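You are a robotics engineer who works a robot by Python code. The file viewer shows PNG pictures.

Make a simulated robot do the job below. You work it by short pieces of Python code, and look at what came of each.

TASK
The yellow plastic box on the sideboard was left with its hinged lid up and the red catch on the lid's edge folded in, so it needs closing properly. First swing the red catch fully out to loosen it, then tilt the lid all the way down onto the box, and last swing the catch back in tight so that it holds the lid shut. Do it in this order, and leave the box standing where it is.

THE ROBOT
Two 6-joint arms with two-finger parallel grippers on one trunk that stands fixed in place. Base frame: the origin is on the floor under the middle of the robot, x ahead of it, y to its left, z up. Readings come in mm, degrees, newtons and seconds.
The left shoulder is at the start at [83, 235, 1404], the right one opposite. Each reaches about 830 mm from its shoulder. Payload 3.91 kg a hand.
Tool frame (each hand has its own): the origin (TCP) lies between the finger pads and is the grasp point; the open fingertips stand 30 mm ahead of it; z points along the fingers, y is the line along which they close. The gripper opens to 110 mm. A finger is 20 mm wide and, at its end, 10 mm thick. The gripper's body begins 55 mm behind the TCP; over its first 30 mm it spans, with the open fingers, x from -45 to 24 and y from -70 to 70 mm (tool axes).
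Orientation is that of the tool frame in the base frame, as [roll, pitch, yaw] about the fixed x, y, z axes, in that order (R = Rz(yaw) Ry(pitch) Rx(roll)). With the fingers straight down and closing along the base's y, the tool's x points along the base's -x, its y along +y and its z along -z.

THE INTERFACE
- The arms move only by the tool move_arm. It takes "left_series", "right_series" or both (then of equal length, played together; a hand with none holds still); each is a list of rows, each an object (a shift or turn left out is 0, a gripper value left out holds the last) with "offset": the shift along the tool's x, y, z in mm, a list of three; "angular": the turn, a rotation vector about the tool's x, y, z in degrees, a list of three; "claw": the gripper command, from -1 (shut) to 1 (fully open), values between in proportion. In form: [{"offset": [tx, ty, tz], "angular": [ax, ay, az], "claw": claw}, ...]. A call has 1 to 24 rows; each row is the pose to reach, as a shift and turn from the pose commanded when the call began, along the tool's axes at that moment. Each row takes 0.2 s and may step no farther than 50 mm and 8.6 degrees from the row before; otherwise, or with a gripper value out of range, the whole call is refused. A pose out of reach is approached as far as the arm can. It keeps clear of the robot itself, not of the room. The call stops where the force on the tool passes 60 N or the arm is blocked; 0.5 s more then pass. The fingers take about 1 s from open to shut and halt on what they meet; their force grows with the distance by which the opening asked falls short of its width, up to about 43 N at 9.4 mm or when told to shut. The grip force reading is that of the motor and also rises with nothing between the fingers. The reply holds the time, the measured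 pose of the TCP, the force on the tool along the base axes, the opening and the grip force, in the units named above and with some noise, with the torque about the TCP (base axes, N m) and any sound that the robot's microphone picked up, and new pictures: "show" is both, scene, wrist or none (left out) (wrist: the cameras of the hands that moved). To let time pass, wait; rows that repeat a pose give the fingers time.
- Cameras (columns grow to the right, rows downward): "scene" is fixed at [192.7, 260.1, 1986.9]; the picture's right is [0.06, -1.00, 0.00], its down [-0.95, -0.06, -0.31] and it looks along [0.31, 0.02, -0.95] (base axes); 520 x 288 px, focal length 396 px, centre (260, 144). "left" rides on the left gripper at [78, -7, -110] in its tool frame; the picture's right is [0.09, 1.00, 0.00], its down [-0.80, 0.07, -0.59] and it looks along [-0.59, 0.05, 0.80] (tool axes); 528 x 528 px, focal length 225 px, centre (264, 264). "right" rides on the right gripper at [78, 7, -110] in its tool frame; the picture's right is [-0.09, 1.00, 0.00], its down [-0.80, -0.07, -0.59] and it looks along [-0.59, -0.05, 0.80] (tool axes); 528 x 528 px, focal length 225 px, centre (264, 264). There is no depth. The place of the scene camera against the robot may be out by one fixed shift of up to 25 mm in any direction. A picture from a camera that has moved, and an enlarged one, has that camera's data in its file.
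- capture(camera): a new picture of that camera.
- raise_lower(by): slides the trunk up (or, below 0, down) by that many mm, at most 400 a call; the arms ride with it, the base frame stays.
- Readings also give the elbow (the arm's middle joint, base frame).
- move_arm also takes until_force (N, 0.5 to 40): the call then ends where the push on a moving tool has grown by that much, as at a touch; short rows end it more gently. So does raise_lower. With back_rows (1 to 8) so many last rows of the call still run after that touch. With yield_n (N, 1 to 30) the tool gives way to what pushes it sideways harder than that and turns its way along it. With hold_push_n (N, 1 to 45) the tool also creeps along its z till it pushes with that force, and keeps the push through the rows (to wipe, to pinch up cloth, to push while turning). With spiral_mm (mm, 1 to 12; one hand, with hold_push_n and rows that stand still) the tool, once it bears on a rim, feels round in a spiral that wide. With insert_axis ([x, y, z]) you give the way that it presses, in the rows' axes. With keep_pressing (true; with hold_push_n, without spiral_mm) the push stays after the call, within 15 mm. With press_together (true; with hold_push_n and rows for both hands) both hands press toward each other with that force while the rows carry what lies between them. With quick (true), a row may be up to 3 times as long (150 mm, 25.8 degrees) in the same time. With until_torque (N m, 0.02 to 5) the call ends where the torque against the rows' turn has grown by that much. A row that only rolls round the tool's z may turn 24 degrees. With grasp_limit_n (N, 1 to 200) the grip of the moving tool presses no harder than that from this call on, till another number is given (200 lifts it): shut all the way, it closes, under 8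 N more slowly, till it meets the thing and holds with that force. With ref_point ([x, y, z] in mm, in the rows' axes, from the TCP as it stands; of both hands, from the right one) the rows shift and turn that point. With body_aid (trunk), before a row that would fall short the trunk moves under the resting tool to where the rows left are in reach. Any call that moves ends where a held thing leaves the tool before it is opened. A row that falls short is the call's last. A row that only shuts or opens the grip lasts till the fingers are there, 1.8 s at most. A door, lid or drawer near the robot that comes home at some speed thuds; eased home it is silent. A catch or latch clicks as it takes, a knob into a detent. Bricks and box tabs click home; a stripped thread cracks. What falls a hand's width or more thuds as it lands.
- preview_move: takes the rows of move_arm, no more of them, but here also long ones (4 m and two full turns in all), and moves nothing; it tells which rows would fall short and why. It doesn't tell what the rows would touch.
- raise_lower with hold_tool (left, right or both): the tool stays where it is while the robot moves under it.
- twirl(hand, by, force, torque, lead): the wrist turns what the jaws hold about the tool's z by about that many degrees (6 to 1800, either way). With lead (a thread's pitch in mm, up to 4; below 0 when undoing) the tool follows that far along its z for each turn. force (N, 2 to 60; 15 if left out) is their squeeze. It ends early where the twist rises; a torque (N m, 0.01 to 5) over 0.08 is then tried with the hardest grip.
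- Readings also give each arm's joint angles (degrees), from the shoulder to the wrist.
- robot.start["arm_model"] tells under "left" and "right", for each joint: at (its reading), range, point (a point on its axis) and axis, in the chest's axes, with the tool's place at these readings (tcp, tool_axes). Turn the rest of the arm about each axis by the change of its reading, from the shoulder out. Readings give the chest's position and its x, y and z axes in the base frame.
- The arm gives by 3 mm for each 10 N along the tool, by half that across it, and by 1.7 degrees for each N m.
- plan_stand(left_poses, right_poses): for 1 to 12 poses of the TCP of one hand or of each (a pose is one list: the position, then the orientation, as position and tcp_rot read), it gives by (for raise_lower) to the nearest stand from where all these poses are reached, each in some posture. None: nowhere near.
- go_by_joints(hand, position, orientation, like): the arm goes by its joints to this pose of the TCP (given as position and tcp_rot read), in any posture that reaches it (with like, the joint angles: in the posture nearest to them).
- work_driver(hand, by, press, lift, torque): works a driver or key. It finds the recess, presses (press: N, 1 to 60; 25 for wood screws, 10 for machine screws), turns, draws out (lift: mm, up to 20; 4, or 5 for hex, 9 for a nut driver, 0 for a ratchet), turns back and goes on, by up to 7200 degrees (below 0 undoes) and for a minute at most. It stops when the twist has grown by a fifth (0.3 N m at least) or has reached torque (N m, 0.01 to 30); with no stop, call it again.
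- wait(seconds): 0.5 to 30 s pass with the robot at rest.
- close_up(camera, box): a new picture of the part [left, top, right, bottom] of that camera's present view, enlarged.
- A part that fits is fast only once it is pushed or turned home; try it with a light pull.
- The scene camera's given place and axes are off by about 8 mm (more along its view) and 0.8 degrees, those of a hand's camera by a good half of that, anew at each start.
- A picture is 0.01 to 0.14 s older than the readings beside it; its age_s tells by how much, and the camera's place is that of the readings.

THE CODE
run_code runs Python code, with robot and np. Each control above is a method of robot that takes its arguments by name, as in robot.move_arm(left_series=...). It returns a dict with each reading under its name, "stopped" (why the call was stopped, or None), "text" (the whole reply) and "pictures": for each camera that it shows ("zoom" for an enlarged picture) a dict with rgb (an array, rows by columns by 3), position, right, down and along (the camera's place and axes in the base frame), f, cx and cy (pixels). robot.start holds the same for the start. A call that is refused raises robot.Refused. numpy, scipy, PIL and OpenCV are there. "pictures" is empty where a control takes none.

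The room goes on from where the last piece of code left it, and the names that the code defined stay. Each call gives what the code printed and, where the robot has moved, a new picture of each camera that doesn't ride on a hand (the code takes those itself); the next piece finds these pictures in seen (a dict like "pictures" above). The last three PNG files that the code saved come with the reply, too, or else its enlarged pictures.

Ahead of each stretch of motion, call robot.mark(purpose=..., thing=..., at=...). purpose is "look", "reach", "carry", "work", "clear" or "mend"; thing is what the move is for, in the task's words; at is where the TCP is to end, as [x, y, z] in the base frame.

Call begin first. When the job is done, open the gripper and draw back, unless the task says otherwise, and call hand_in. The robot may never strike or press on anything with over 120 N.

Request:
begin()

```text
The code runs in /workdir/runs/start0.
t: 0.0
left_position: [329.8, 377.6, 1204.8]
left_tcp_rot: [-179.9, -0.1, 180.0]
left_wrist_force: [0.5, -0.1, 0.0]
left_moment: [0.02, -0.03, -0.03]
left_grip_width: 110.1
left_grasp_force: 0.0
left_joint angles: [7.8, 75.9, 0.0, 136.3, 85.7, -105.3, 48.6]
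left_elbow: [124.6, 574.2, 1323.6]
right_position: [641.9, -233.3, 1115.9]
right_tcp_rot: [-180.0, 0.0, -179.9]
right_wrist_force: [0.0, 0.8, -0.1]
right_moment: [-0.05, -0.02, 0.01]
right_grip_width: 109.9
right_grasp_force: 0.0
right_joint angles: [49.0, 11.5, 0.0, 68.3, 13.9, -115.8, 8.4]
right_elbow: [370.2, -269.4, 1198.9]
trunk travel left (down, up): [-899.0, 41.0]
chest position: [5.9, 2.3, 1403.2]
chest axes: [[1.0, 0.0, -0.0039], [0.0, 1.0, -0.0013], [0.0039, 0.0013, 1.0]]
at 0 s; pictures: scene
```

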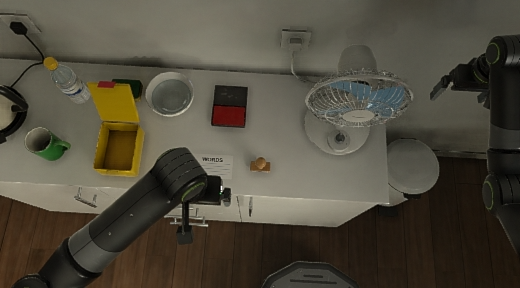

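```python
from PIL import Image
import json
print(robot.start.keys())
print(robot.start['arm_model'])
z=robot.close_up(camera='scene',box=[70,65,170,185])
p=z['pictures']['zoom']; print({k:v for k,v in p.items() if k!='rgb'}, p['rgb'].shape)
Image.fromarray(p['rgb']).save('z0.png'); Z0=p
l=robot.capture(camera='left'); L0=l['pictures']['left']; Image.fromarray(L0['rgb']).save('l0.png')
print({k:v for k,v in L0.items() if k!='rgb'})
r=robot.capture(camera='right'); R0=r['pictures']['right']; Image.fromarray(R0['rgb']).save('r0.png')
S0=robot.capture(camera='scene')['pictures']['scene']
print({k:v for k,v in S0.items() if k!='rgb'})
```

```text
dict_keys(['stopped', 'text', 't', 'left_position', 'left_tcp_rot', 'left_wrist_force', 'left_moment', 'left_grip_width', 'left_grasp_force', 'left_joint angles', 'left_elbow', 'right_position', 'right_tcp_rot', 'right_wrist_force', 'right_moment', 'right_grip_width', 'right_grasp_force', 'right_joint angles', 'right_elbow', 'trunk travel left (down, up)', 'chest position', 'chest axes', 'pictures', 'arm_model'])
{'left': {'at': [7.82, 75.86, 0.0, 136.3, 85.69, -105.25, 48.58], 'range': [[-66.0, 170.0], [-23.0, 147.0], [0.0, 0.0], [2.0, 144.0], [-164.0, 164.0], [-115.0, 115.0], [-172.0, 172.0]], 'point': [[74.5, 163.2, 0.7], [76.9, 233.1, 1.0], [83.8, 334.9, -24.1], [119.7, 571.6, -79.8], [194.0, 517.3, -56.4], [319.5, 374.5, -4.0], [319.8, 374.6, -59.0]], 'axis': [[0.001, -0.9686, -0.2487], [0.9902, -0.0338, 0.1356], [0.0, 0.0, 0.0], [0.1233, -0.245, -0.9616], [-0.6365, 0.7239, -0.2661], [-0.7499, -0.6615, -0.0057], [-0.0063, -0.0015, 1.0]], 'slides': [False, False, False, False, False, False, False], 'tcp': [320.7, 374.8, -194.0], 'tool_axes': [[-1.0, 0.0001, -0.0063], [0.0001, 1.0, 0.0015], [0.0063, 0.0015, -1.0]]}, 'right': {'at':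 [49.01, 11.51, 0.0, 68.27, 13.91, -115.83, 8.38], 'range': [[-66.0, 170.0], [-23.0, 147.0], [0.0, 0.0], [2.0, 144.0], [-164.0, 164.0], [-115.0, 115.0], [-172.0, 172.0]], 'point': [[74.5, -166.8, 0.3], [87.6, -235.4, 6.0], [167.0, -247.3, -61.6], [365.4, -271.4, -204.8], [456.9, -262.8, -181.0], [631.7, -237.1, -93.6], [632.2, -237.0, -148.5]], 'axis': [[-0.001, -0.9692, 0.2461], [-0.6531, -0.1858, -0.7341], [0.0, 0.0, 0.0], [0.0362, -0.976, 0.2147], [0.8867, 0.1305, 0.4435], [0.146, -0.9893, -0.0007], [0.0084, 0.0019, -1.0]], 'slides': [False, False, False, False, False, False, False], 'tcp': [633.3, -236.7, -283.5], 'tool_axes': [[-1.0, -0.0003, -0.0084], [-0.0003, 1.0, 0.0019], [0.0084, 0.0019, -1.0]]}}
{'position': array([ 192.7,  260.1, 1986.9]), 'right': array([ 0.0625, -0.998 ,  0.    ]), 'down': array([-0.9485, -0.0594, -0.3112]), 'along': array([ 0.3106,  0.0194, -0.9504]), 'f': 949.5, 'cx': 596.0, 'cy': 189.6, 'age_s': 0.086} (288, 520, 3)
{'position': array([ 253.1,  372. , 1316.4]), 'right': array([-8.87e-02,  9.96e-01, -1.00e-04]), 'down': array([0.8027, 0.0715, 0.592 ]), 'along': array([ 0.5897,  0.0524, -0.806 ]), 'f': 225.2, 'cx': 264.0, 'cy': 264.0, 'age_s': 0.026}
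{'position': array([ 192.7,  260.1, 1986.9]), 'right': array([ 0.0625, -0.998 ,  0.    ]), 'down': array([-0.9485, -0.0594, -0.3112]), 'along': array([ 0.3106,  0.0194, -0.9504]), 'f': 395.6, 'cx': 260.0, 'cy': 144.0, 'age_s': 0.086}
at 0 s; pictures: z0.png, l0.png, r0.png
```

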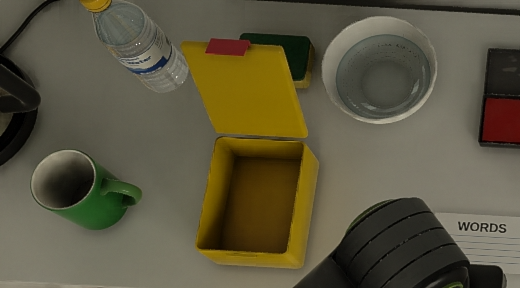

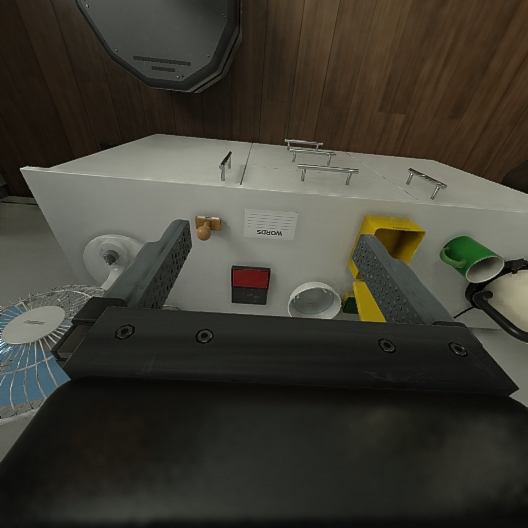

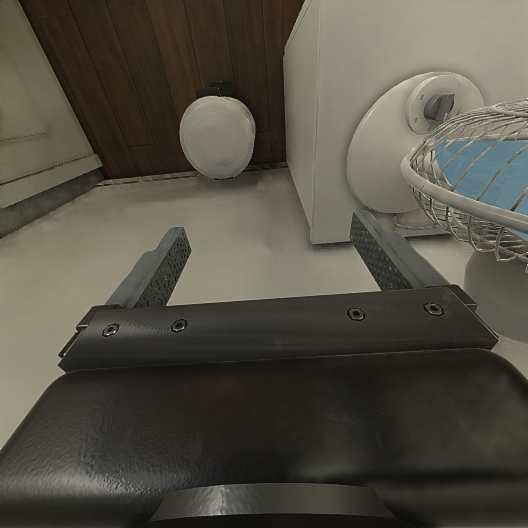

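```python
def zoom(cam,box,name,scale=2):
    p=robot.close_up(camera=cam,box=box)['pictures']['zoom']
    im=Image.fromarray(p['rgb']); im=im.resize((int(im.width*scale),int(im.height*scale)),Image.LANCZOS); im.save(name)
    p=dict(p); p['scale']=scale
    print(name,{k:v for k,v in p.items() if k!='rgb'},p['rgb'].shape)
    return p
Z1=zoom('scene',[72,70,158,118],'z1.png')
Z2=zoom('scene',[70,118,178,178],'z2.png')
Z3=zoom('left',[330,205,450,325],'z3.png')
```

```text
z1.png {'position': array([ 192.7,  260.1, 1986.9]), 'right': array([ 0.0625, -0.998 ,  0.    ]), 'down': array([-0.9485, -0.0594, -0.3112]), 'along': array([ 0.3106,  0.0194, -0.9504]), 'f': 2373.8, 'cx': 1130.0, 'cy': 444.0, 'age_s': 0.086, 'scale': 2} (288, 520, 3)
z2.png {'position': array([ 192.7,  260.1, 1986.9]), 'right': array([ 0.0625, -0.998 ,  0.    ]), 'down': array([-0.9485, -0.0594, -0.3112]), 'along': array([ 0.3106,  0.0194, -0.9504]), 'f': 1899.1, 'cx': 912.8, 'cy': 124.8, 'age_s': 0.086, 'scale': 2} (288, 520, 3)
z3.png {'position': array([ 253.1,  372. , 1316.4]), 'right': array([-8.87e-02,  9.96e-01, -1.00e-04]), 'down': array([0.8027, 0.0715, 0.592 ]), 'along': array([ 0.5897,  0.0524, -0.806 ]), 'f': 990.7, 'cx': -290.4, 'cy': 259.6, 'age_s': 0.026, 'scale': 2} (528, 528, 3)
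at 0 s; pictures: z1.png, z2.png, z3.png
```

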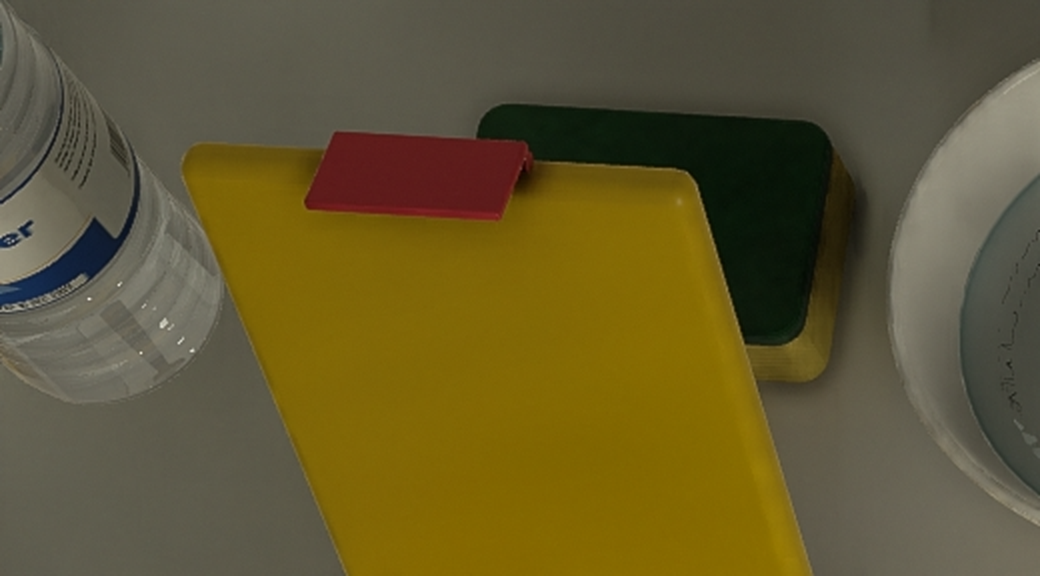

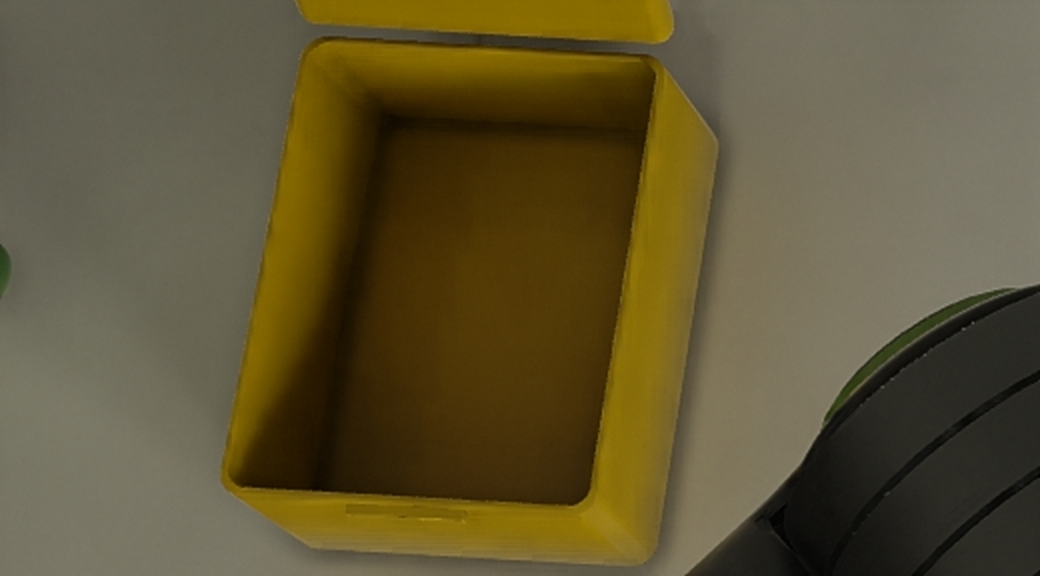

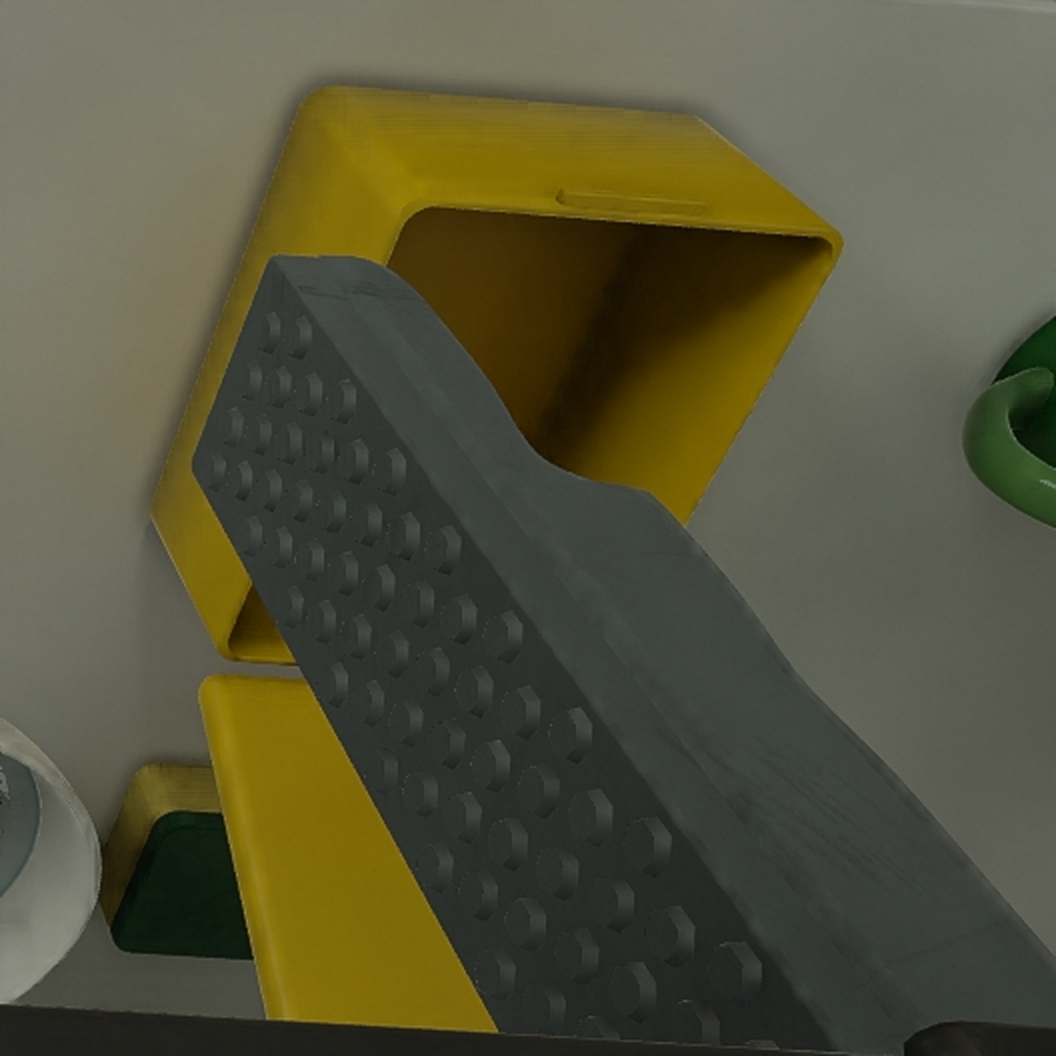

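```python
def ray(p,u,v):
    s=p.get('scale',1); u=u/s; v=v/s
    d=p['along']+p['right']*(u-p['cx'])/p['f']+p['down']*(v-p['cy'])/p['f']
    return np.array(p['position'],float), d/np.linalg.norm(d)
def tri(*obs):
    A=np.zeros((3,3));b=np.zeros(3);rs=[]
    for p,u,v in obs:
        o,d=ray(p,u,v);M=np.eye(3)-np.outer(d,d);A+=M;b+=M@o;rs.append((o,M))
    X=np.linalg.solve(A,b)
    return X.round(1),[round(float(np.linalg.norm(M@(X-o))),1) for o,M in rs]
def onz(p,u,v,z):
    o,d=ray(p,u,v); return (o+d*(z-o[2])/d[2]).round(1)
def proj(p,X):
    d=np.array(X,float)-p['position']; s=p.get('scale',1)
    return np.array([p['cx']+p['f']*(d@p['right'])/(d@p['along']),p['cy']+p['f']*(d@p['down'])/(d@p['along'])])*s
for n,a,b in [('FL',(217,487),(849,237)),('FR',(592,508),(408,205)),('BR',(661,58),(218,661)),('bFR',(655,567),(310,85)),('bBR',(720,140),(150,520)),('bFL',(305,547),(700,117)),('lidBR',(676,44),(198,675)),('ribL',(347,510),(708,209)),('ribR',(467,516),(560,196))]:
    print(n,tri((Z2,*a),(Z3,*b)))
print('stamp pad',tri((S0,211,125),(L0,271,268)),tri((S0,245,127),(L0,231,266)))
print('paper',tri((S0,234,156),(L0,244,237)))
print('sideboard corner',tri((S0,387,200),(L0,20,168)))
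```

```text
FL (array([459.9, 767.5, 857.3]), [6.2, 6.2])
FR (array([458.7, 647.7, 863.6]), [6.9, 6.9])
BR (array([597.3, 640.7, 882.4]), [8.3, 8.3])
bFR (array([457.3, 648.6, 792.6]), [7.4, 7.4])
bBR (array([592.4, 638.1, 821.1]), [8.6, 8.6])
bFL (array([459.6, 767.9, 783.5]), [7.1, 7.1])
lidBR (array([601.5, 635.8, 884.3]), [8.5, 8.5])
ribL (array([454.2, 724.8, 860.6]), [6.0, 6.0])
ribR (array([455.5, 688.6, 857.2]), [6.5, 6.5])
stamp pad (array([620.9, 431.7, 832.8]), [8.3, 8.3]) (array([611.4, 325.2, 852.1]), [8.2, 8.2])
paper (array([515.9, 353.2, 861.4]), [5.0, 5.0])
sideboard corner (array([411.2, -94.8, 848.8]), [6.2, 6.2])
at 0 s; pictures: none, as the robot has not moved
```

```python
Z4=zoom('left',[60,215,150,305],'z4.png',1.5)
Z5=zoom('right',[300,50,520,270],'z5.png',1.5)
Z6=zoom('scene',[290,105,398,165],'z6.png')
```

```text
z4.png {'position': array([ 253.1,  372. , 1316.4]), 'right': array([-8.87e-02,  9.96e-01, -1.00e-04]), 'down': array([0.8027, 0.0715, 0.592 ]), 'along': array([ 0.5897,  0.0524, -0.806 ]), 'f': 1320.9, 'cx': 1196.8, 'cy': 287.5, 'age_s': 0.026, 'scale': 1.5} (528, 528, 3)
z5.png {'position': array([ 565.4, -226.9, 1226.5]), 'right': array([ 8.740e-02,  9.961e-01, -3.000e-04]), 'down': array([ 0.8002, -0.07  ,  0.5955]), 'along': array([ 0.5933, -0.0523, -0.8033]), 'f': 540.4, 'cx': -86.4, 'cy': 513.6, 'age_s': 0.041, 'scale': 1.5} (528, 528, 3)
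z6.png {'position': array([ 192.7,  260.1, 1986.9]), 'right': array([ 0.0625, -0.998 ,  0.    ]), 'down': array([-0.9485, -0.0594, -0.3112]), 'along': array([ 0.3106,  0.0194, -0.9504]), 'f': 1899.1, 'cx': -143.2, 'cy': 187.2, 'age_s': 0.086, 'scale': 2} (288, 520, 3)
at 0 s; pictures: z4.png, z5.png, z6.png
```

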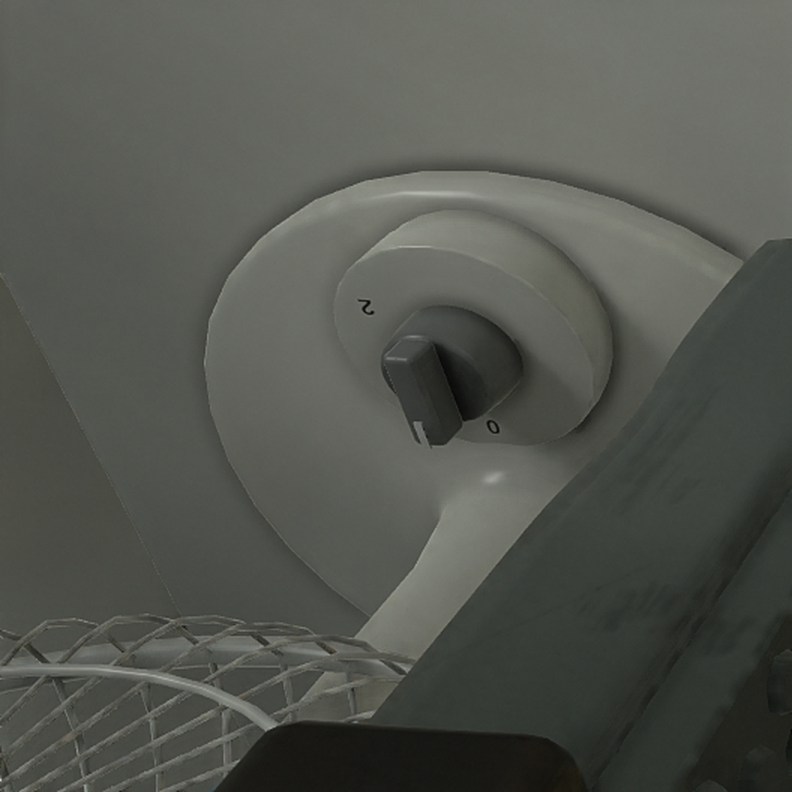

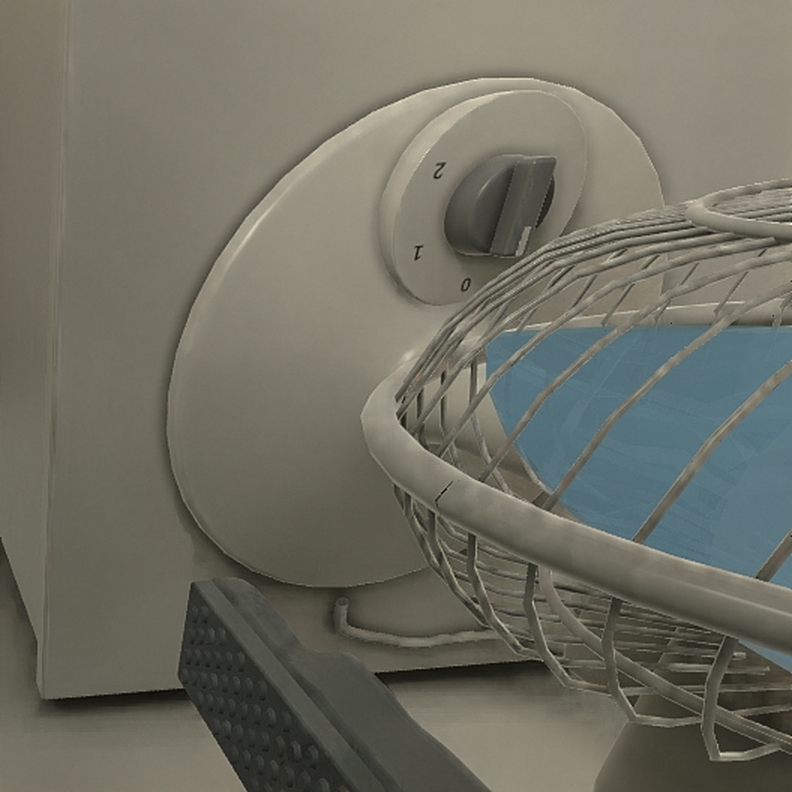

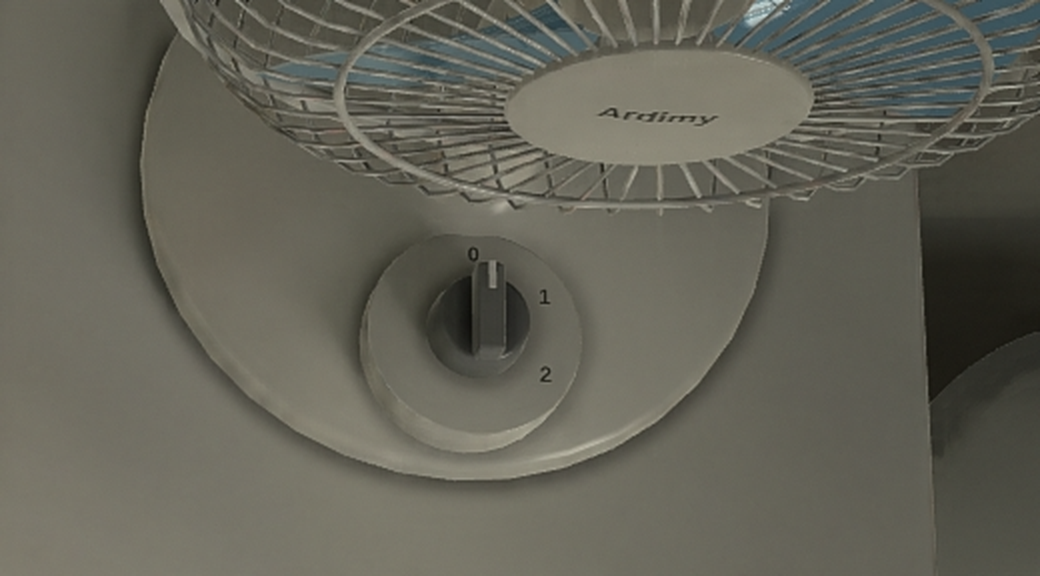

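```python
for n,a,b,c in [('2',(366,307),(439,170),(545,375)),('0',(493,427),(466,285),(473,254)),('mark',(418,423),(527,228),(493,287))]:
    X,e=tri((Z4,*a),(Z5,*b)); print(n,X,e,'scene:',onz(Z6,*c,X[2]))
# right edge of the sideboard in both hand cameras
for z in (800,820,840,860,880):
    print(z,onz(Z4,3,277,z),onz(Z4,180,615,z),onz(Z5,70,20,z),onz(Z5,48,697,z), onz(Z6,918,175,z))
for z in (820,840,860):
    print(z,[onz(Z3,*b,z) for b in [(310,85),(150,520),(700,117)]],[onz(Z2,*b,z) for b in [(655,567),(720,140),(305,547)]])
for z in (890,910,930):
    print(z,[onz(Z3,*b,z) for b in [(408,205),(218,661),(849,237)]],[onz(Z2,*b,z) for b in [(592,508),(661,58),(217,487)]])
```

```text
2 [588.7  -7.5 840.4] [4.7, 4.7] scene: [583.7  20.  840.4]
0 [628.9  16.2 840.3] [4.7, 4.7] scene: [623.2  42.8 840.3]
mark [608.   15.7 867.1] [4.7, 4.7] scene: [602.6  41.6 867.1]
800 [ 621.3 -145.7  800. ] [ 759.5 -145.7  800. ] [ 525.7 -145.7  800. ] [ 834.  -141.2  800. ] [ 675.8 -113.4  800. ]
820 [ 607.  -125.6  820. ] [ 739.9 -125.7  820. ] [ 527.6 -149.5  820. ] [ 821.4 -145.2  820. ] [ 667.7 -107.1  820. ]
840 [ 592.8 -105.6  840. ] [ 720.3 -105.6  840. ] [ 529.5 -153.4  840. ] [ 808.8 -149.2  840. ] [ 659.5 -100.8  840. ]
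860 [578.5 -85.5 860. ] [700.6 -85.6 860. ] [ 531.3 -157.2  860. ] [ 796.3 -153.2  860. ] [651.4 -94.5 860. ]
880 [564.2 -65.5 880. ] [681.  -65.5 880. ] [ 533.2 -161.   880. ] [ 783.7 -157.3  880. ] [643.3 -88.2 880. ]
820 [array([451.5, 629. , 820. ]), array([596.4, 630.6, 820. ]), array([451.1, 737.4, 820. ])] [array([446.2, 644.9, 820. ]), array([589.1, 646.4, 820. ]), array([445.7, 756.1, 820. ])]
840 [array([443.5, 618.7, 840. ]), array([582.6, 620.2, 840. ]), array([443.1, 722.6, 840. ])] [array([441.8, 638.3, 840. ]), array([582.3, 639.7, 840. ]), array([441.3, 747.6, 840. ])]
860 [array([435.5, 608.3, 860. ]), array([568.8, 609.8, 860. ]), array([435.1, 707.9, 860. ])] [array([437.5, 631.8, 860. ]), array([575.5, 633.1, 860. ]), array([437. , 739.1, 860. ])]
890 [array([451.2, 627. , 890. ]), array([594.5, 628.3, 890. ]), array([450.1, 736.4, 890. ])] [array([447.6, 643.4, 890. ]), array([590.9, 645.5, 890. ]), array([447. , 755.9, 890. ])]
910 [array([441.9, 615. , 910. ]), array([578.5, 616.3, 910. ]), array([440.9, 719.3, 910. ])] [array([442.9, 636.4, 910. ]), array([583.6, 638.5, 910. ]), array([442.4, 746.8, 910. ])]
930 [array([432.6, 603. , 930. ]), array([562.4, 604.3, 930. ]), array([431.6, 702.2, 930. ])] [array([438.3, 629.4, 930. ]), array([576.3, 631.4, 930. ]), array([437.7, 737.8, 930. ])]
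at 0 s; pictures: none, as the robot has not moved
```

```python
from scipy.spatial.transform import Rotation as Rot, Slerp
def ony(p,u,v,y):
    o,d=ray(p,u,v); return (o+d*(y-o[1])/d[1]).round(1)
print([onz(Z3,*b,870) for b in [(408,205),(218,661),(849,237)]],[onz(Z2,*b,870) for b in [(592,508),(661,58),(217,487),(305,36)]])
print('lid top',ony(Z1,175,143,765),ony(Z1,694,170,651))
print('lid bottom',ony(Z2,300,24,766),ony(Z2,676,44,652))
for z in (1000,1010,1020,1030):
    print(z,[onz(Z1,*b,z) for b in [(333,131),(527,141),(305,207),(501,217),(175,143),(694,170)]])
print('bottle cap',[onz(S0,50,63,z) for z in (1000,1020,1040)],'bottle base',onz(S0,80,95,800))
print('mug',onz(S0,37,140,895),onz(S0,70,146,860),'bowl',onz(S0,146,93,860))
def ori(pitch,yaw=0,lean=0):
    # pitch: fingers tilt from straight down toward +x; yaw about base z
    R0=np.array([[-1,0,0],[0,1,0],[0,0,-1.]])
    return Rot.from_euler('z',yaw,degrees=True).as_matrix()@Rot.from_euler('y',-pitch,degrees=True).as_matrix()@Rot.from_euler('x',lean,degrees=True).as_matrix()@R0
def pose(P,R): return [float(x) for x in P]+[float(a) for a in Rot.from_matrix(R).as_euler('xyz',degrees=True)]
for P,pt,yw in [((600,696,1020),45,0),((600,696,1020),60,0),((600,696,1020),75,0),((625,696,1045),45,0),((625,696,1045),30,0),((625,696,1045),20,0),((625,696,1045),30,30),((480,696,900),30,0),((420,696,880),45,0),((420,696,880),70,0),((440,696,880),0,0)]:
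    r=robot.plan_stand(left_poses=[pose(P,ori(pt,yw))]); print(P,pt,yw,r['text'])
```

```text
[array([460.5, 638.9, 870. ]), array([610.5, 640.3, 870. ]), array([459.3, 753.5, 870. ])] [array([452.2, 650.4, 870. ]), array([598.1, 652.5, 870. ]), array([451.6, 764.9, 870. ]), array([598.5, 765.7, 870. ])]
lid top [ 659.7  765.  1012.2] [666.5 651.  999.4]
lid bottom [600.8 766.  874.4] [606.7 652.  860.1]
1000 [array([ 670.9,  735.5, 1000. ]), array([ 671.2,  690.4, 1000. ]), array([ 651.3,  738.3, 1000. ]), array([ 651.6,  693. , 1000. ]), array([ 665.6,  771.3, 1000. ]), array([ 666.2,  650.8, 1000. ])]
1010 [array([ 666.1,  730.7, 1010. ]), array([ 666.3,  686. , 1010. ]), array([ 646.7,  733.5, 1010. ]), array([ 647. ,  688.6, 1010. ]), array([ 660.8,  766.1, 1010. ]), array([ 661.4,  646.8, 1010. ])]
1020 [array([ 661.2,  725.9, 1020. ]), array([ 661.5,  681.7, 1020. ]), array([ 642. ,  728.6, 1020. ]), array([ 642.3,  684.2, 1020. ]), array([ 656.,  761., 1020.]), array([ 656.6,  642.8, 1020. ])]
1030 [array([ 656.4,  721.1, 1030. ]), array([ 656.6,  677.3, 1030. ]), array([ 637.4,  723.8, 1030. ]), array([ 637.7,  679.8, 1030. ]), array([ 651.2,  755.8, 1030. ]), array([ 651.8,  638.9, 1030. ])]
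bottle cap [array([ 717.6,  884.9, 1000. ]), array([ 707. ,  872.2, 1020. ]), array([ 696.4,  859.6, 1040. ])] bottle base [712.9 886.  800. ]
mug [521.2 931.6 895. ] [519.2 850.1 860. ] bowl [706.3 649.6 860. ]
(600, 696, 1020) 45 0 by: -200.0
(600, 696, 1020) 60 0 by: -300.0
(600, 696, 1020) 75 0 by: -300.0
(625, 696, 1045) 45 0 by: None
(625, 696, 1045) 30 0 by: None
(625, 696, 1045) 20 0 by: None
(625, 696, 1045) 30 30 by: None
(480, 696, 900) 30 0 by: -300.0
(420, 696, 880) 45 0 by: -300.0
(420, 696, 880) 70 0 by: -300.0
(440, 696, 880) 0 0 by: -300.0
at 0 s; pictures: scene
```

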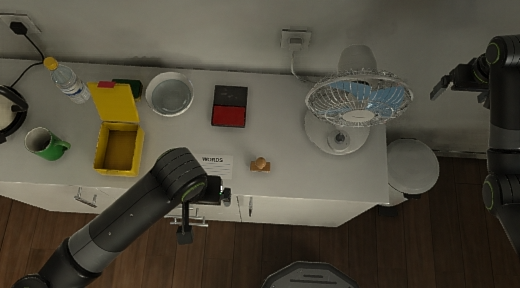

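```python
from scipy.optimize import least_squares
AM=robot.start['arm_model']; CH=np.array(robot.start['chest position']); CA=np.array(robot.start['chest axes']).T
def fk(q,side='left',dz=0,pts=False):
    m=AM[side];R=np.eye(3);t=np.zeros(3);P=[]
    for i in range(7):
        p=np.array(m['point'][i]);P.append(CH+[0,0,dz]+CA@(R@p+t))
        a=np.array(m['axis'][i])
        if not a.any(): continue
        Ri=Rot.from_rotvec(a/np.linalg.norm(a)*np.radians(q[i]-m['at'][i])).as_matrix()
        t=t+R@(p-Ri@p);R=R@Ri
    X=CH+[0,0,dz]+CA@(R@np.array(m['tcp'])+t);RR=CA@R@np.array(m['tool_axes']).T
    return (X,RR,P) if pts else (X,RR)
IDX=[0,1,3,4,5,6]
def ik(P,R,q0,side='left',dz=0):
    rg=np.array(AM[side]['range'])[IDX]
    def full(x): q=np.zeros(7);q[IDX]=x;return q
    def f(x):
        X,RR=fk(full(x),side,dz);return np.r_[X-P,Rot.from_matrix(RR@R.T).as_rotvec()*300]
    x0=np.clip(np.array(q0,float)[IDX],rg[:,0]+.01,rg[:,1]-.01)
    s=least_squares(f,x0,bounds=(rg[:,0],rg[:,1]),max_nfev=60)
    return full(s.x).round(0),round(float(np.linalg.norm(s.fun)),1)
q0=AM['left']['at'];print(fk(q0))
for dz in (-200,-300):
  for tip,pt,yw in [((680,696,1030),60,0),((680,696,1030),75,0),((680,696,1030),60,20),((680,696,1030),45,30),((690,696,1000),60,0),((690,696,1000),45,0),((690,660,1000),45,30),((690,660,1000),30,40),((680,660,980),70,50),((480,696,880),45,0),((450,696,860),60,0),((450,696,860),75,0)]:
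    R=ori(pt,yw);P=np.array(tip)-30*R[:,2]
    q,e=ik(P,R,[40,60,0,60,60,-60,30],dz=dz);print(dz,tip,pt,yw,q,e,fk(q,dz=dz,pts=True)[2][3].round(0))
```

```text
(array([ 325.8434 ,  376.8478 , 1207.46203]), array([[-1.00002457e+00,  1.05850000e-04,  2.40000000e-03],
       [ 9.18100000e-05,  1.00000195e+00,  2.00000000e-04],
       [-2.40013000e-03,  1.99610000e-04, -1.00002652e+00]]))
-200 (680, 696, 1030) 60 0 [ 39.  62.   0.  41.  85. -50. -44.] 0.0 [ 255.  527. 1106.]
-200 (680, 696, 1030) 75 0 [ 31.  61.   0.  44. 109. -36. -61.] 0.0 [ 230.  530. 1079.]
-200 (680, 696, 1030) 60 20 [ 32.  60.   0.  60.  50. -45.   2.] 0.0 [ 236.  526. 1077.]
-200 (680, 696, 1030) 45 30 [ 45.  57.   0.  52.  36. -65.   9.] 0.0 [ 289.  506. 1104.]
-200 (690, 696, 1000) 60 0 [ 41.  59.   0.  34.  86. -49. -51.] 0.0 [ 270.  516. 1099.]
-200 (690, 696, 1000) 45 0 [ 60.  57.   0.  14.  64. -60. -52.] 0.0 [ 328.  491. 1163.]
-200 (690, 660, 1000) 45 30 [ 42.  53.   0.  57.  32. -65.  14.] 0.0 [ 290.  493. 1078.]
-200 (690, 660, 1000) 30 40 [ 59.  49.   0.  35.  23. -76.  15.] 0.0 [ 352.  459. 1134.]
-200 (680, 660, 980) 70 50 [ 31.  42.   0.  69. -14. -55.  55.] 0.0 [266. 456. 999.]
-200 (480, 696, 880) 45 0 [ -9.  74.   0.  70. 104. -37. -38.] 0.0 [  70.  572. 1106.]
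-200 (450, 696, 860) 60 0 [-19.  70.   0.  70. 148. -24. -81.] 0.0 [  29.  563. 1089.]
-200 (450, 696, 860) 75 0 [ -11.   62.    0.   57.  164.  -34. -105.] 28.9 [  52.  544. 1040.]
-300 (680, 696, 1030) 60 0 [ 47.  67.   0.  44.  78. -59. -36.] 0.0 [ 262.  536. 1052.]
-300 (680, 696, 1030) 75 0 [ 35.  68.   0.  51.  99. -41. -44.] 0.0 [ 226.  547. 1023.]
-300 (680, 696, 1030) 60 20 [ 41.  65.   0.  62.  51. -56.   3.] 0.0 [ 252.  535. 1025.]
-300 (680, 696, 1030) 45 30 [ 56.  60.   0.  50.  35. -75.   6.] 0.0 [ 309.  506. 1056.]
-300 (690, 696, 1000) 60 0 [ 47.  64.   0.  40.  79. -57. -40.] 0.0 [ 272.  527. 1039.]
-300 (690, 696, 1000) 45 0 [ 69.  61.   0.  17.  56. -69. -45.] 0.0 [ 328.  496. 1112.]
-300 (690, 660, 1000) 45 30 [ 51.  56.   0.  58.  32. -76.  13.] 0.0 [ 310.  496. 1023.]
-300 (690, 660, 1000) 30 40 [ 70.  51.   0.  32.  19. -84.  12.] 0.0 [ 367.  454. 1091.]
-300 (680, 660, 980) 70 50 [ 37.  48.   0.  76.  -5. -65.  47.] 0.0 [282. 477. 941.]
-300 (480, 696, 880) 45 0 [-20.  93.   0.  76. 126. -31. -37.] 0.0 [  70.  585. 1120.]
-300 (450, 696, 860) 60 0 [-27.  87.   0.  76. 164. -21. -80.] 20.4 [  43.  584. 1089.]
-300 (450, 696, 860) 75 0 [-32.  82.   0.  78.  34.  27.  48.] 0.0 [  18.  579. 1067.]
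at 0 s; pictures: none, as the robot has not moved
```

```python
Z7=zoom('scene',[295,55,475,135],'z7.png')
for z in (1000,1030,1060,1090): print(z,onz(Z5,362,418,z),onz(S0,413,97,z),onz(S0,305,100,z))
print(proj(Z7,[642,-233+60,1086]),proj(Z7,[642,-233+70,1171]))
for dz in (-120,-160,-200):
  for tip,pt,yw in [((660,696,1000),60,0),((690,696,1030),60,0),((450,696,875),45,0),((455,696,850),45,0),((455,696,850),55,0),((425,696,870),45,0)]:
    R=ori(pt,yw);P=np.array(tip)-30*R[:,2]
    q,e=ik(P,R,[40,60,0,60,60,-60,30],dz=dz);print(dz,tip,pt,yw,q,e)
```

```text
z7.png {'position': array([ 192.7,  260.1, 1986.9]), 'right': array([ 0.0625, -0.998 ,  0.    ]), 'down': array([-0.9485, -0.0594, -0.3112]), 'along': array([ 0.3106,  0.0194, -0.9504]), 'f': 1143.0, 'cx': -101.1, 'cy': 285.6, 'age_s': 0.086, 'scale': 2} (288, 520, 3)
1000 [ 629.  -102.8 1000. ] [ 676.2 -128.3 1000. ] [ 648.8  165.8 1000. ]
1030 [ 620.6 -119.2 1030. ] [ 661.5 -116.5 1030. ] [ 634.9  168.7 1030. ]
1060 [ 612.2 -135.6 1060. ] [ 646.8 -104.7 1060. ] [ 621.   171.5 1060. ]
1090 [ 603.7 -152.1 1090. ] [ 632.1  -92.9 1090. ] [ 607.2  174.4 1090. ]
[863.54504029 293.19658791] [933.10370385 200.30543336]
-120 (660, 696, 1000) 60 0 [ 32.  57.   0.  35.  96. -43. -59.] 0.0
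-120 (690, 696, 1030) 60 0 [ 42.  56.   0.  26.  91. -46. -62.] 0.0
-120 (450, 696, 875) 45 0 [ -9.  64.   0.  63. 106. -35. -51.] 0.0
-120 (455, 696, 850) 45 0 [ -5.  61.   0.  57. 105. -36. -56.] 0.0
-120 (455, 696, 850) 55 0 [ -7.  58.   0.  55. 128. -32. -78.] 0.0
-120 (425, 696, 870) 45 0 [-14.  65.   0.  65. 112. -32. -55.] 0.0
-160 (660, 696, 1000) 60 0 [ 31.  60.   0.  42.  92. -45. -51.] 0.0
-160 (690, 696, 1030) 60 0 [ 41.  58.   0.  33.  87. -48. -52.] 0.0
-160 (450, 696, 875) 45 0 [-13.  70.   0.  69. 108. -34. -45.] 0.0
-160 (455, 696, 850) 45 0 [ -9.  66.   0.  64. 106. -35. -48.] 0.0
-160 (455, 696, 850) 55 0 [-12.  64.   0.  63. 128. -29. -70.] 0.0
-160 (425, 696, 870) 45 0 [-18.  72.   0.  71. 115. -30. -50.] 0.0
-200 (660, 696, 1000) 60 0 [ 32.  63.   0.  46.  89. -47. -44.] 0.0
-200 (690, 696, 1030) 60 0 [ 42.  61.   0.  37.  83. -51. -46.] 0.0
-200 (450, 696, 875) 45 0 [-17.  77.   0.  73. 113. -31. -42.] 0.0
-200 (455, 696, 850) 45 0 [-13.  72.   0.  70. 108. -34. -43.] 0.0
-200 (455, 696, 850) 55 0 [-16.  70.   0.  69. 130. -26. -65.] 0.0
-200 (425, 696, 870) 45 0 [-24.  80.   0.  75. 123. -27. -49.] 0.0
at 0 s; pictures: z7.png
```

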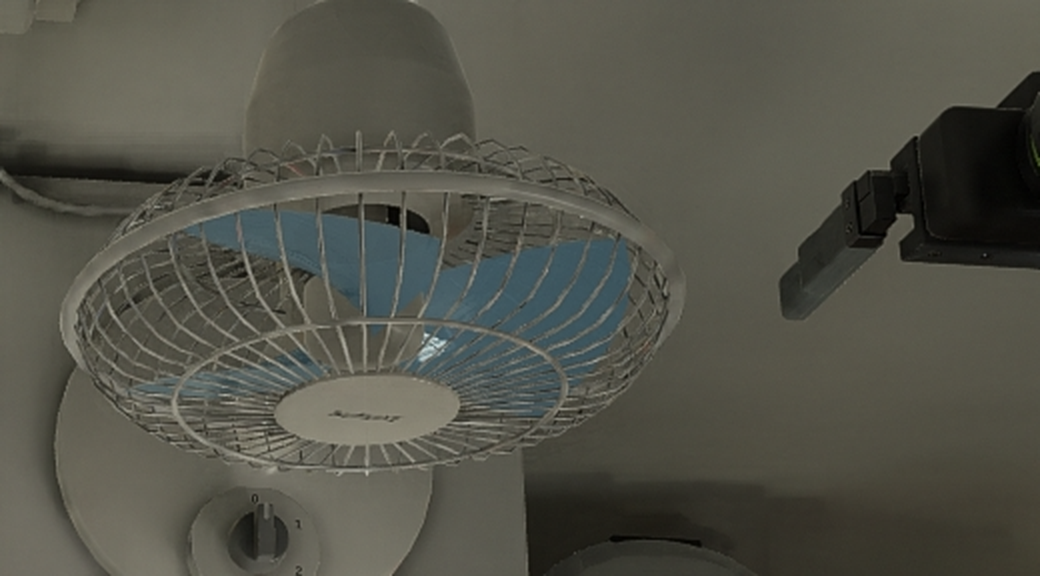

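```python
def meas(r): return np.array(r['left_position'],float),Rot.from_euler('xyz',r['left_tcp_rot'],degrees=True).as_matrix()
CMD={}
def brief(r):
    print({k:r[k] for k in ('t','stopped','left_position','left_tcp_rot','left_wrist_force','left_moment','left_grip_width','left_grasp_force','left_joint angles','chest position') if k in r})
def rows_of(poses):
    P0,R0=CMD['P'],CMD['R'];rows=[]
    for p in poses:
        row={'offset':[float(x) for x in R0.T@(np.array(p[0])-P0)],'angular':[float(x) for x in Rot.from_matrix(R0.T@p[1]).as_rotvec(degrees=True)]}
        if len(p)>2 and p[2] is not None: row['claw']=float(p[2])
        rows.append(row)
    return rows
def play(poses,**kw):
    r=robot.move_arm(left_series=rows_of(poses),**kw)
    if r['stopped']: CMD['P'],CMD['R']=meas(r)
    else: CMD['P'],CMD['R']=np.array(poses[-1][0],float),poses[-1][1]
    brief(r)
    extra=[l for l in r['text'].split('\n') if not l.startswith(('left_','right_','chest','trunk travel','t:'))]
    print(extra,'cmd',CMD['P'].round(1))
    return r
def line(P1,R1,n,claw=None,start=None,ease=True):
    P0,R0=start if start else (CMD['P'],CMD['R'])
    sl=Slerp([0,1],Rot.from_matrix([R0,R1]));out=[]
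    for i in range(1,n+1):
        s=i/n
        if ease: s=0.5*s+0.5*(3*s*s-2*s**3)
        s=min(s,1.0)
        out.append((P0+(np.array(P1,float)-P0)*s,sl(s).as_matrix(),claw))
    return out
robot.mark(purpose='reach',thing='red catch',at=[625,696,1010])
r=robot.raise_lower(by=-130);print(r['text'])
CMD['P'],CMD['R']=meas(r)
path=line([470,545,1050],ori(60),11,claw=-1)
print(robot.preview_move(left_series=rows_of(path))['text'])
```

```text
t: 2.2
left_position: [329.2, 378.1, 1077.8]
left_tcp_rot: [-179.9, -0.1, 180.0]
left_wrist_force: [-0.1, 0.4, -0.2]
left_moment: [-0.04, 0.0, -0.02]
left_grip_width: 110.1
left_grasp_force: 0.0
left_joint angles: [7.9, 75.8, 0.0, 136.3, 85.7, -105.4, 48.6]
left_elbow: [123.8, 574.7, 1194.1]
right_position: [641.6, -233.9, 987.4]
right_tcp_rot: [-179.9, 0.0, -179.9]
right_wrist_force: [0.2, 1.0, -0.4]
right_moment: [0.02, 0.02, 0.01]
right_grip_width: 109.9
right_grasp_force: 0.0
right_joint angles: [49.1, 11.5, 0.0, 68.1, 13.9, -115.8, 8.3]
right_elbow: [371.4, -270.3, 1068.2]
trunk travel left (down, up): [-769.0, 171.0]
chest position: [4.8, 1.8, 1274.5]
chest axes: [[1.0, 0.0, -0.0037], [0.0, 1.0, -0.0013], [0.0037, 0.0013, 1.0]]
left hand would fall short: row 4, 5, 6, 7, 8, 9, 10, 11 (row 4: the arm can't take that pose from this posture; short by 19.0 mm and 6.0 degrees; another posture of the arm reaches the last pose; with body_aid the robot looks for a place from which the rows are in reach)
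at 2 s; pictures: scene
```

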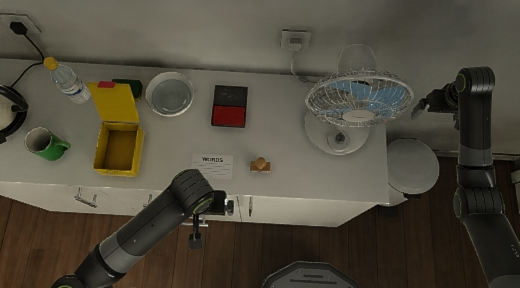

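```python
def wline(P1,R1,n,claw=None,start=None):
    P0,R0=start if start else (CMD['P'],CMD['R'])
    w=line(np.array(P1,float)-190*R1[:,2],R1,n,claw,start=(P0-190*R0[:,2],R0))
    return [(p+190*R[:,2],R,c) for p,R,c in w]
path=wline([545,555,1045],ori(60),11,claw=-1)
q=r['left_joint angles']
for p,R,c in path:
    q,e=ik(p,R,q,dz=-130);print(p.round(0),q,e)
print(robot.preview_move(left_series=rows_of(path))['text'])
```

```text
[ 343.  388. 1071.] [   6.   77.    0.  134.   82. -101.   45.] 0.0
[ 363.  402. 1062.] [  3.  78.   0. 131.  78. -94.  41.] 0.0
[ 386.  418. 1054.] [  0.  79.   0. 128.  73. -86.  37.] 0.0
[ 411.  437. 1047.] [ -2.  79.   0. 124.  69. -77.  34.] 0.0
[ 437.  457. 1041.] [ -4.  79.   0. 120.  65. -69.  31.] 0.0
[ 462.  477. 1038.] [ -5.  77.   0. 116.  62. -61.  28.] 0.0
[ 486.  496. 1037.] [ -5.  76.   0. 111.  59. -53.  25.] 0.0
[ 506.  515. 1038.] [ -5.  74.   0. 107.  58. -46.  21.] 0.0
[ 523.  531. 1040.] [ -4.  72.   0. 103.  58. -39.  18.] 0.0
[ 536.  545. 1043.] [ -3.  70.   0.  99.  59. -34.  14.] 0.0
[ 545.  555. 1045.] [ -3.  69.   0.  96.  60. -30.  11.] 0.0
every row is in reach
at 2 s; pictures: scene
```

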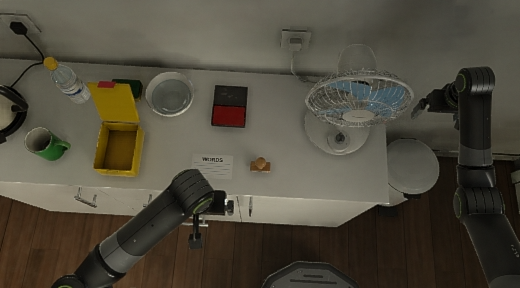

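```python
r=play(path)
L1=robot.capture(camera='left')['pictures']['left'];Image.fromarray(L1['rgb']).save('l1.png')
def zat(cam,p,X,half,name,scale=2):
    u,v=proj(p,X); W,H=(520,288) if cam=='scene' else (528,528)
    hu=half*(520/288 if cam=='scene' else 1)
    u=min(max(u,hu),W-hu);v=min(max(v,half),H-half)
    return zoom(cam,[int(round(u-hu)),int(round(v-half)),int(round(u+hu)),int(round(v+half))],name,scale)
A1=zat('left',L1,[665,696,1000],55,'a1.png')
B1=zat('left',L1,[520,696,850],125,'b1.png')
```

```text
{'t': 4.8, 'stopped': None, 'left_position': [544.6, 556.8, 1044.0], 'left_tcp_rot': [179.8, 60.3, -179.9], 'left_wrist_force': [0.1, 0.3, -0.3], 'left_moment': [0.02, -0.03, 0.0], 'left_grip_width': 0.3, 'left_grasp_force': 33.7, 'left_joint angles': [-4.2, 70.4, 0.0, 97.2, 58.9, -28.6, 12.6], 'chest position': [4.4, 1.3, 1275.2]}
["left joints allow a turn about the tool's z of: [180.0, -160.0]"] cmd [ 545.  555. 1045.]
a1.png {'position': array([ 410.9,  549.9, 1029.6]), 'right': array([-0.0469,  0.9961, -0.0755]), 'down': array([-0.1172,  0.0696,  0.9906]), 'along': array([0.992 , 0.0553, 0.1134]), 'f': 1080.8, 'cx': -307.2, 'cy': 470.4, 'age_s': 0.022, 'scale': 2} (528, 528, 3)
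b1.png {'position': array([ 410.9,  549.9, 1029.6]), 'right': array([-0.0469,  0.9961, -0.0755]), 'down': array([-0.1172,  0.0696,  0.9906]), 'along': array([0.992 , 0.0553, 0.1134]), 'f': 475.5, 'cx': -29.6, 'cy': 557.6, 'age_s': 0.022, 'scale': 2} (528, 528, 3)
at 5 s; pictures: scene, l1.png, a1.png, b1.png
```

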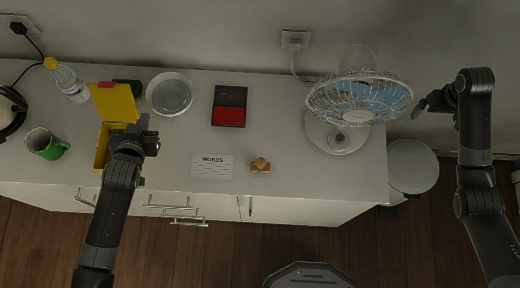

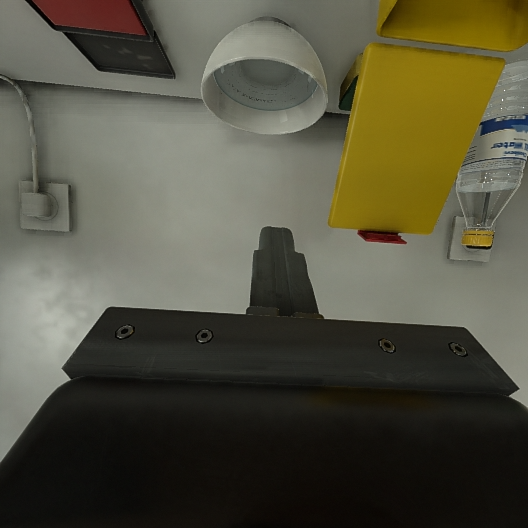

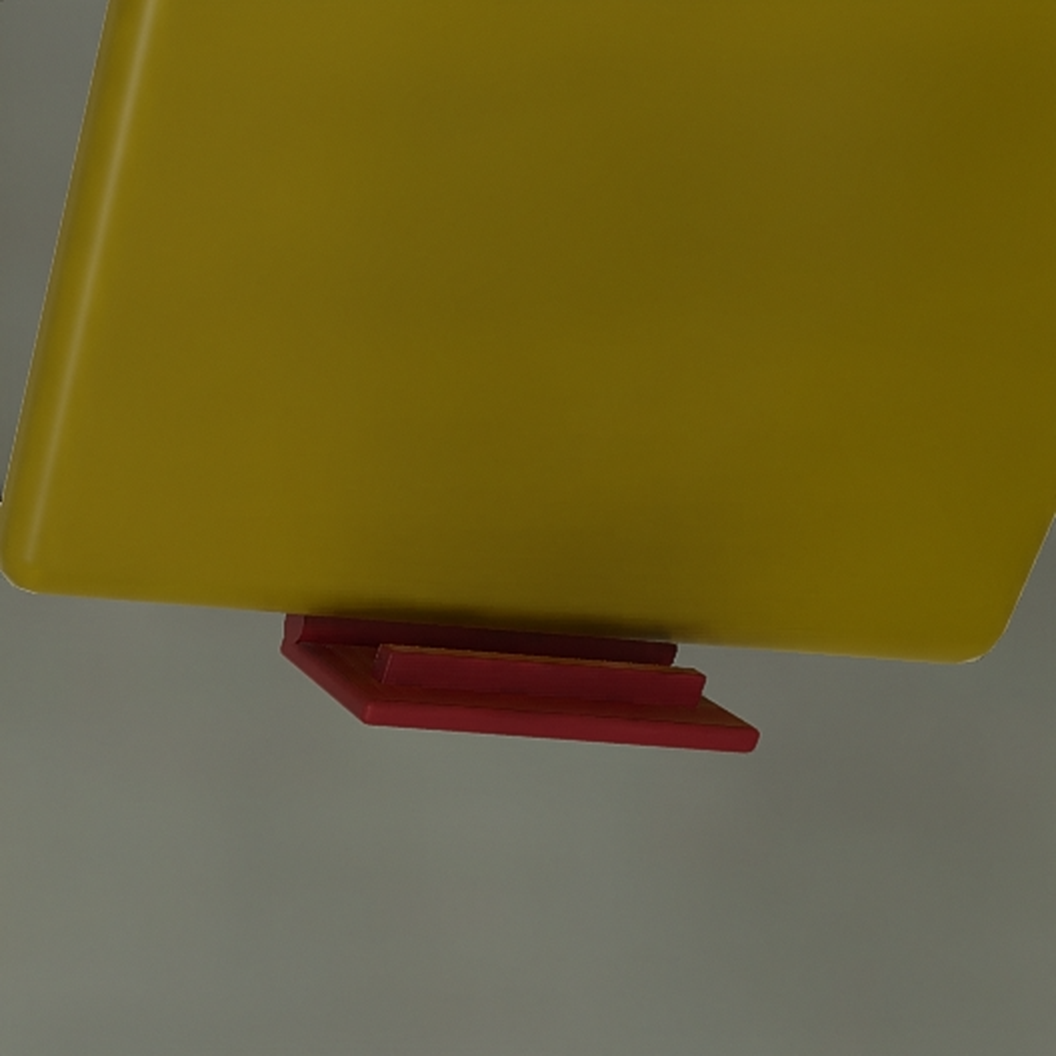

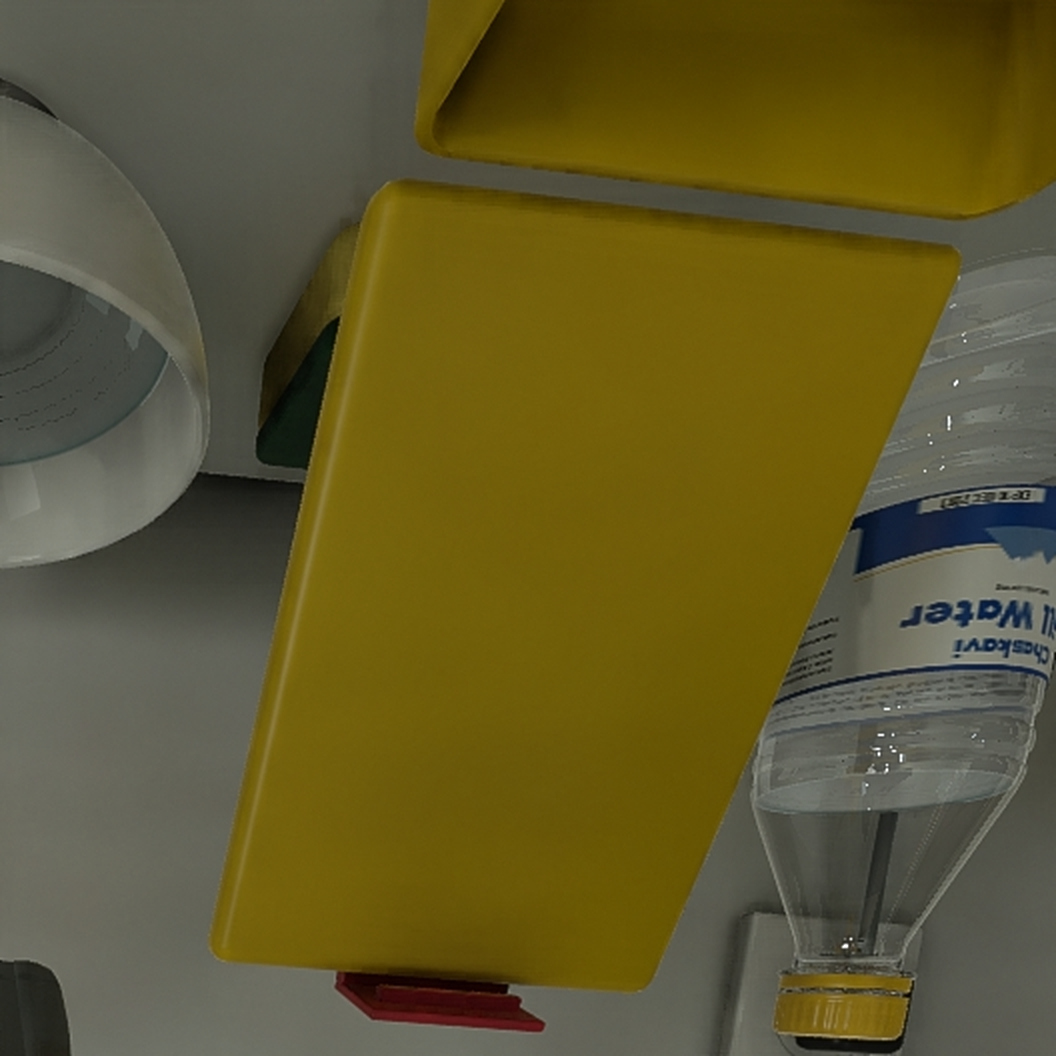

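```python
print('lid bottom -y corner',tri((Z3,200,678),(B1,383,180)))
print('rim back -y',tri((Z3,222,657),(B1,423,150)))
print('sponge',tri((Z3,112,947),(B1,260,460)))
print('pad corner',tri((L0,266,305),(L1,175,78)),tri((L0,232,303),(L1,98,71)))
print('with scene:')
print('catch tip -y',tri((Z1,501,213),(A1,366,724)),'tip +y',tri((Z1,305,203),(A1,754,752)))
print('catch back -y',tri((Z1,527,141),(A1,281,652)))
print('lid bottom',tri((Z2,674,42),(B1,383,180)),tri((Z2,302,24),(B1,963,247)))
print('rim',tri((Z2,658,61),(B1,423,150)))
```

```text
lid bottom -y corner (array([629. , 643.1, 852.6]), [3.9, 3.9])
rim back -y (array([619.2, 646.4, 854.1]), [3.7, 3.7])
sponge (array([788.3, 674.1, 818.9]), [2.7, 2.7])
pad corner (array([777.5, 422.6, 811.6]), [5.5, 5.5]) (array([774.5, 315.7, 815.3]), [4.9, 4.9])
with scene:
catch tip -y (array([ 642.9,  675.4, 1026. ]), [6.7, 6.7]) tip +y (array([ 643.8,  720.5, 1025.4]), [6.5, 6.5])
catch back -y (array([ 664.7,  675.5, 1018. ]), [7.2, 7.2])
lid bottom (array([603.9, 639.2, 871.5]), [9.2, 9.2]) (array([612.3, 766.2, 858. ]), [8.6, 8.6])
rim (array([598. , 643.7, 870.3]), [9.2, 9.2])
at 5 s; pictures: none, as the robot has not moved
```

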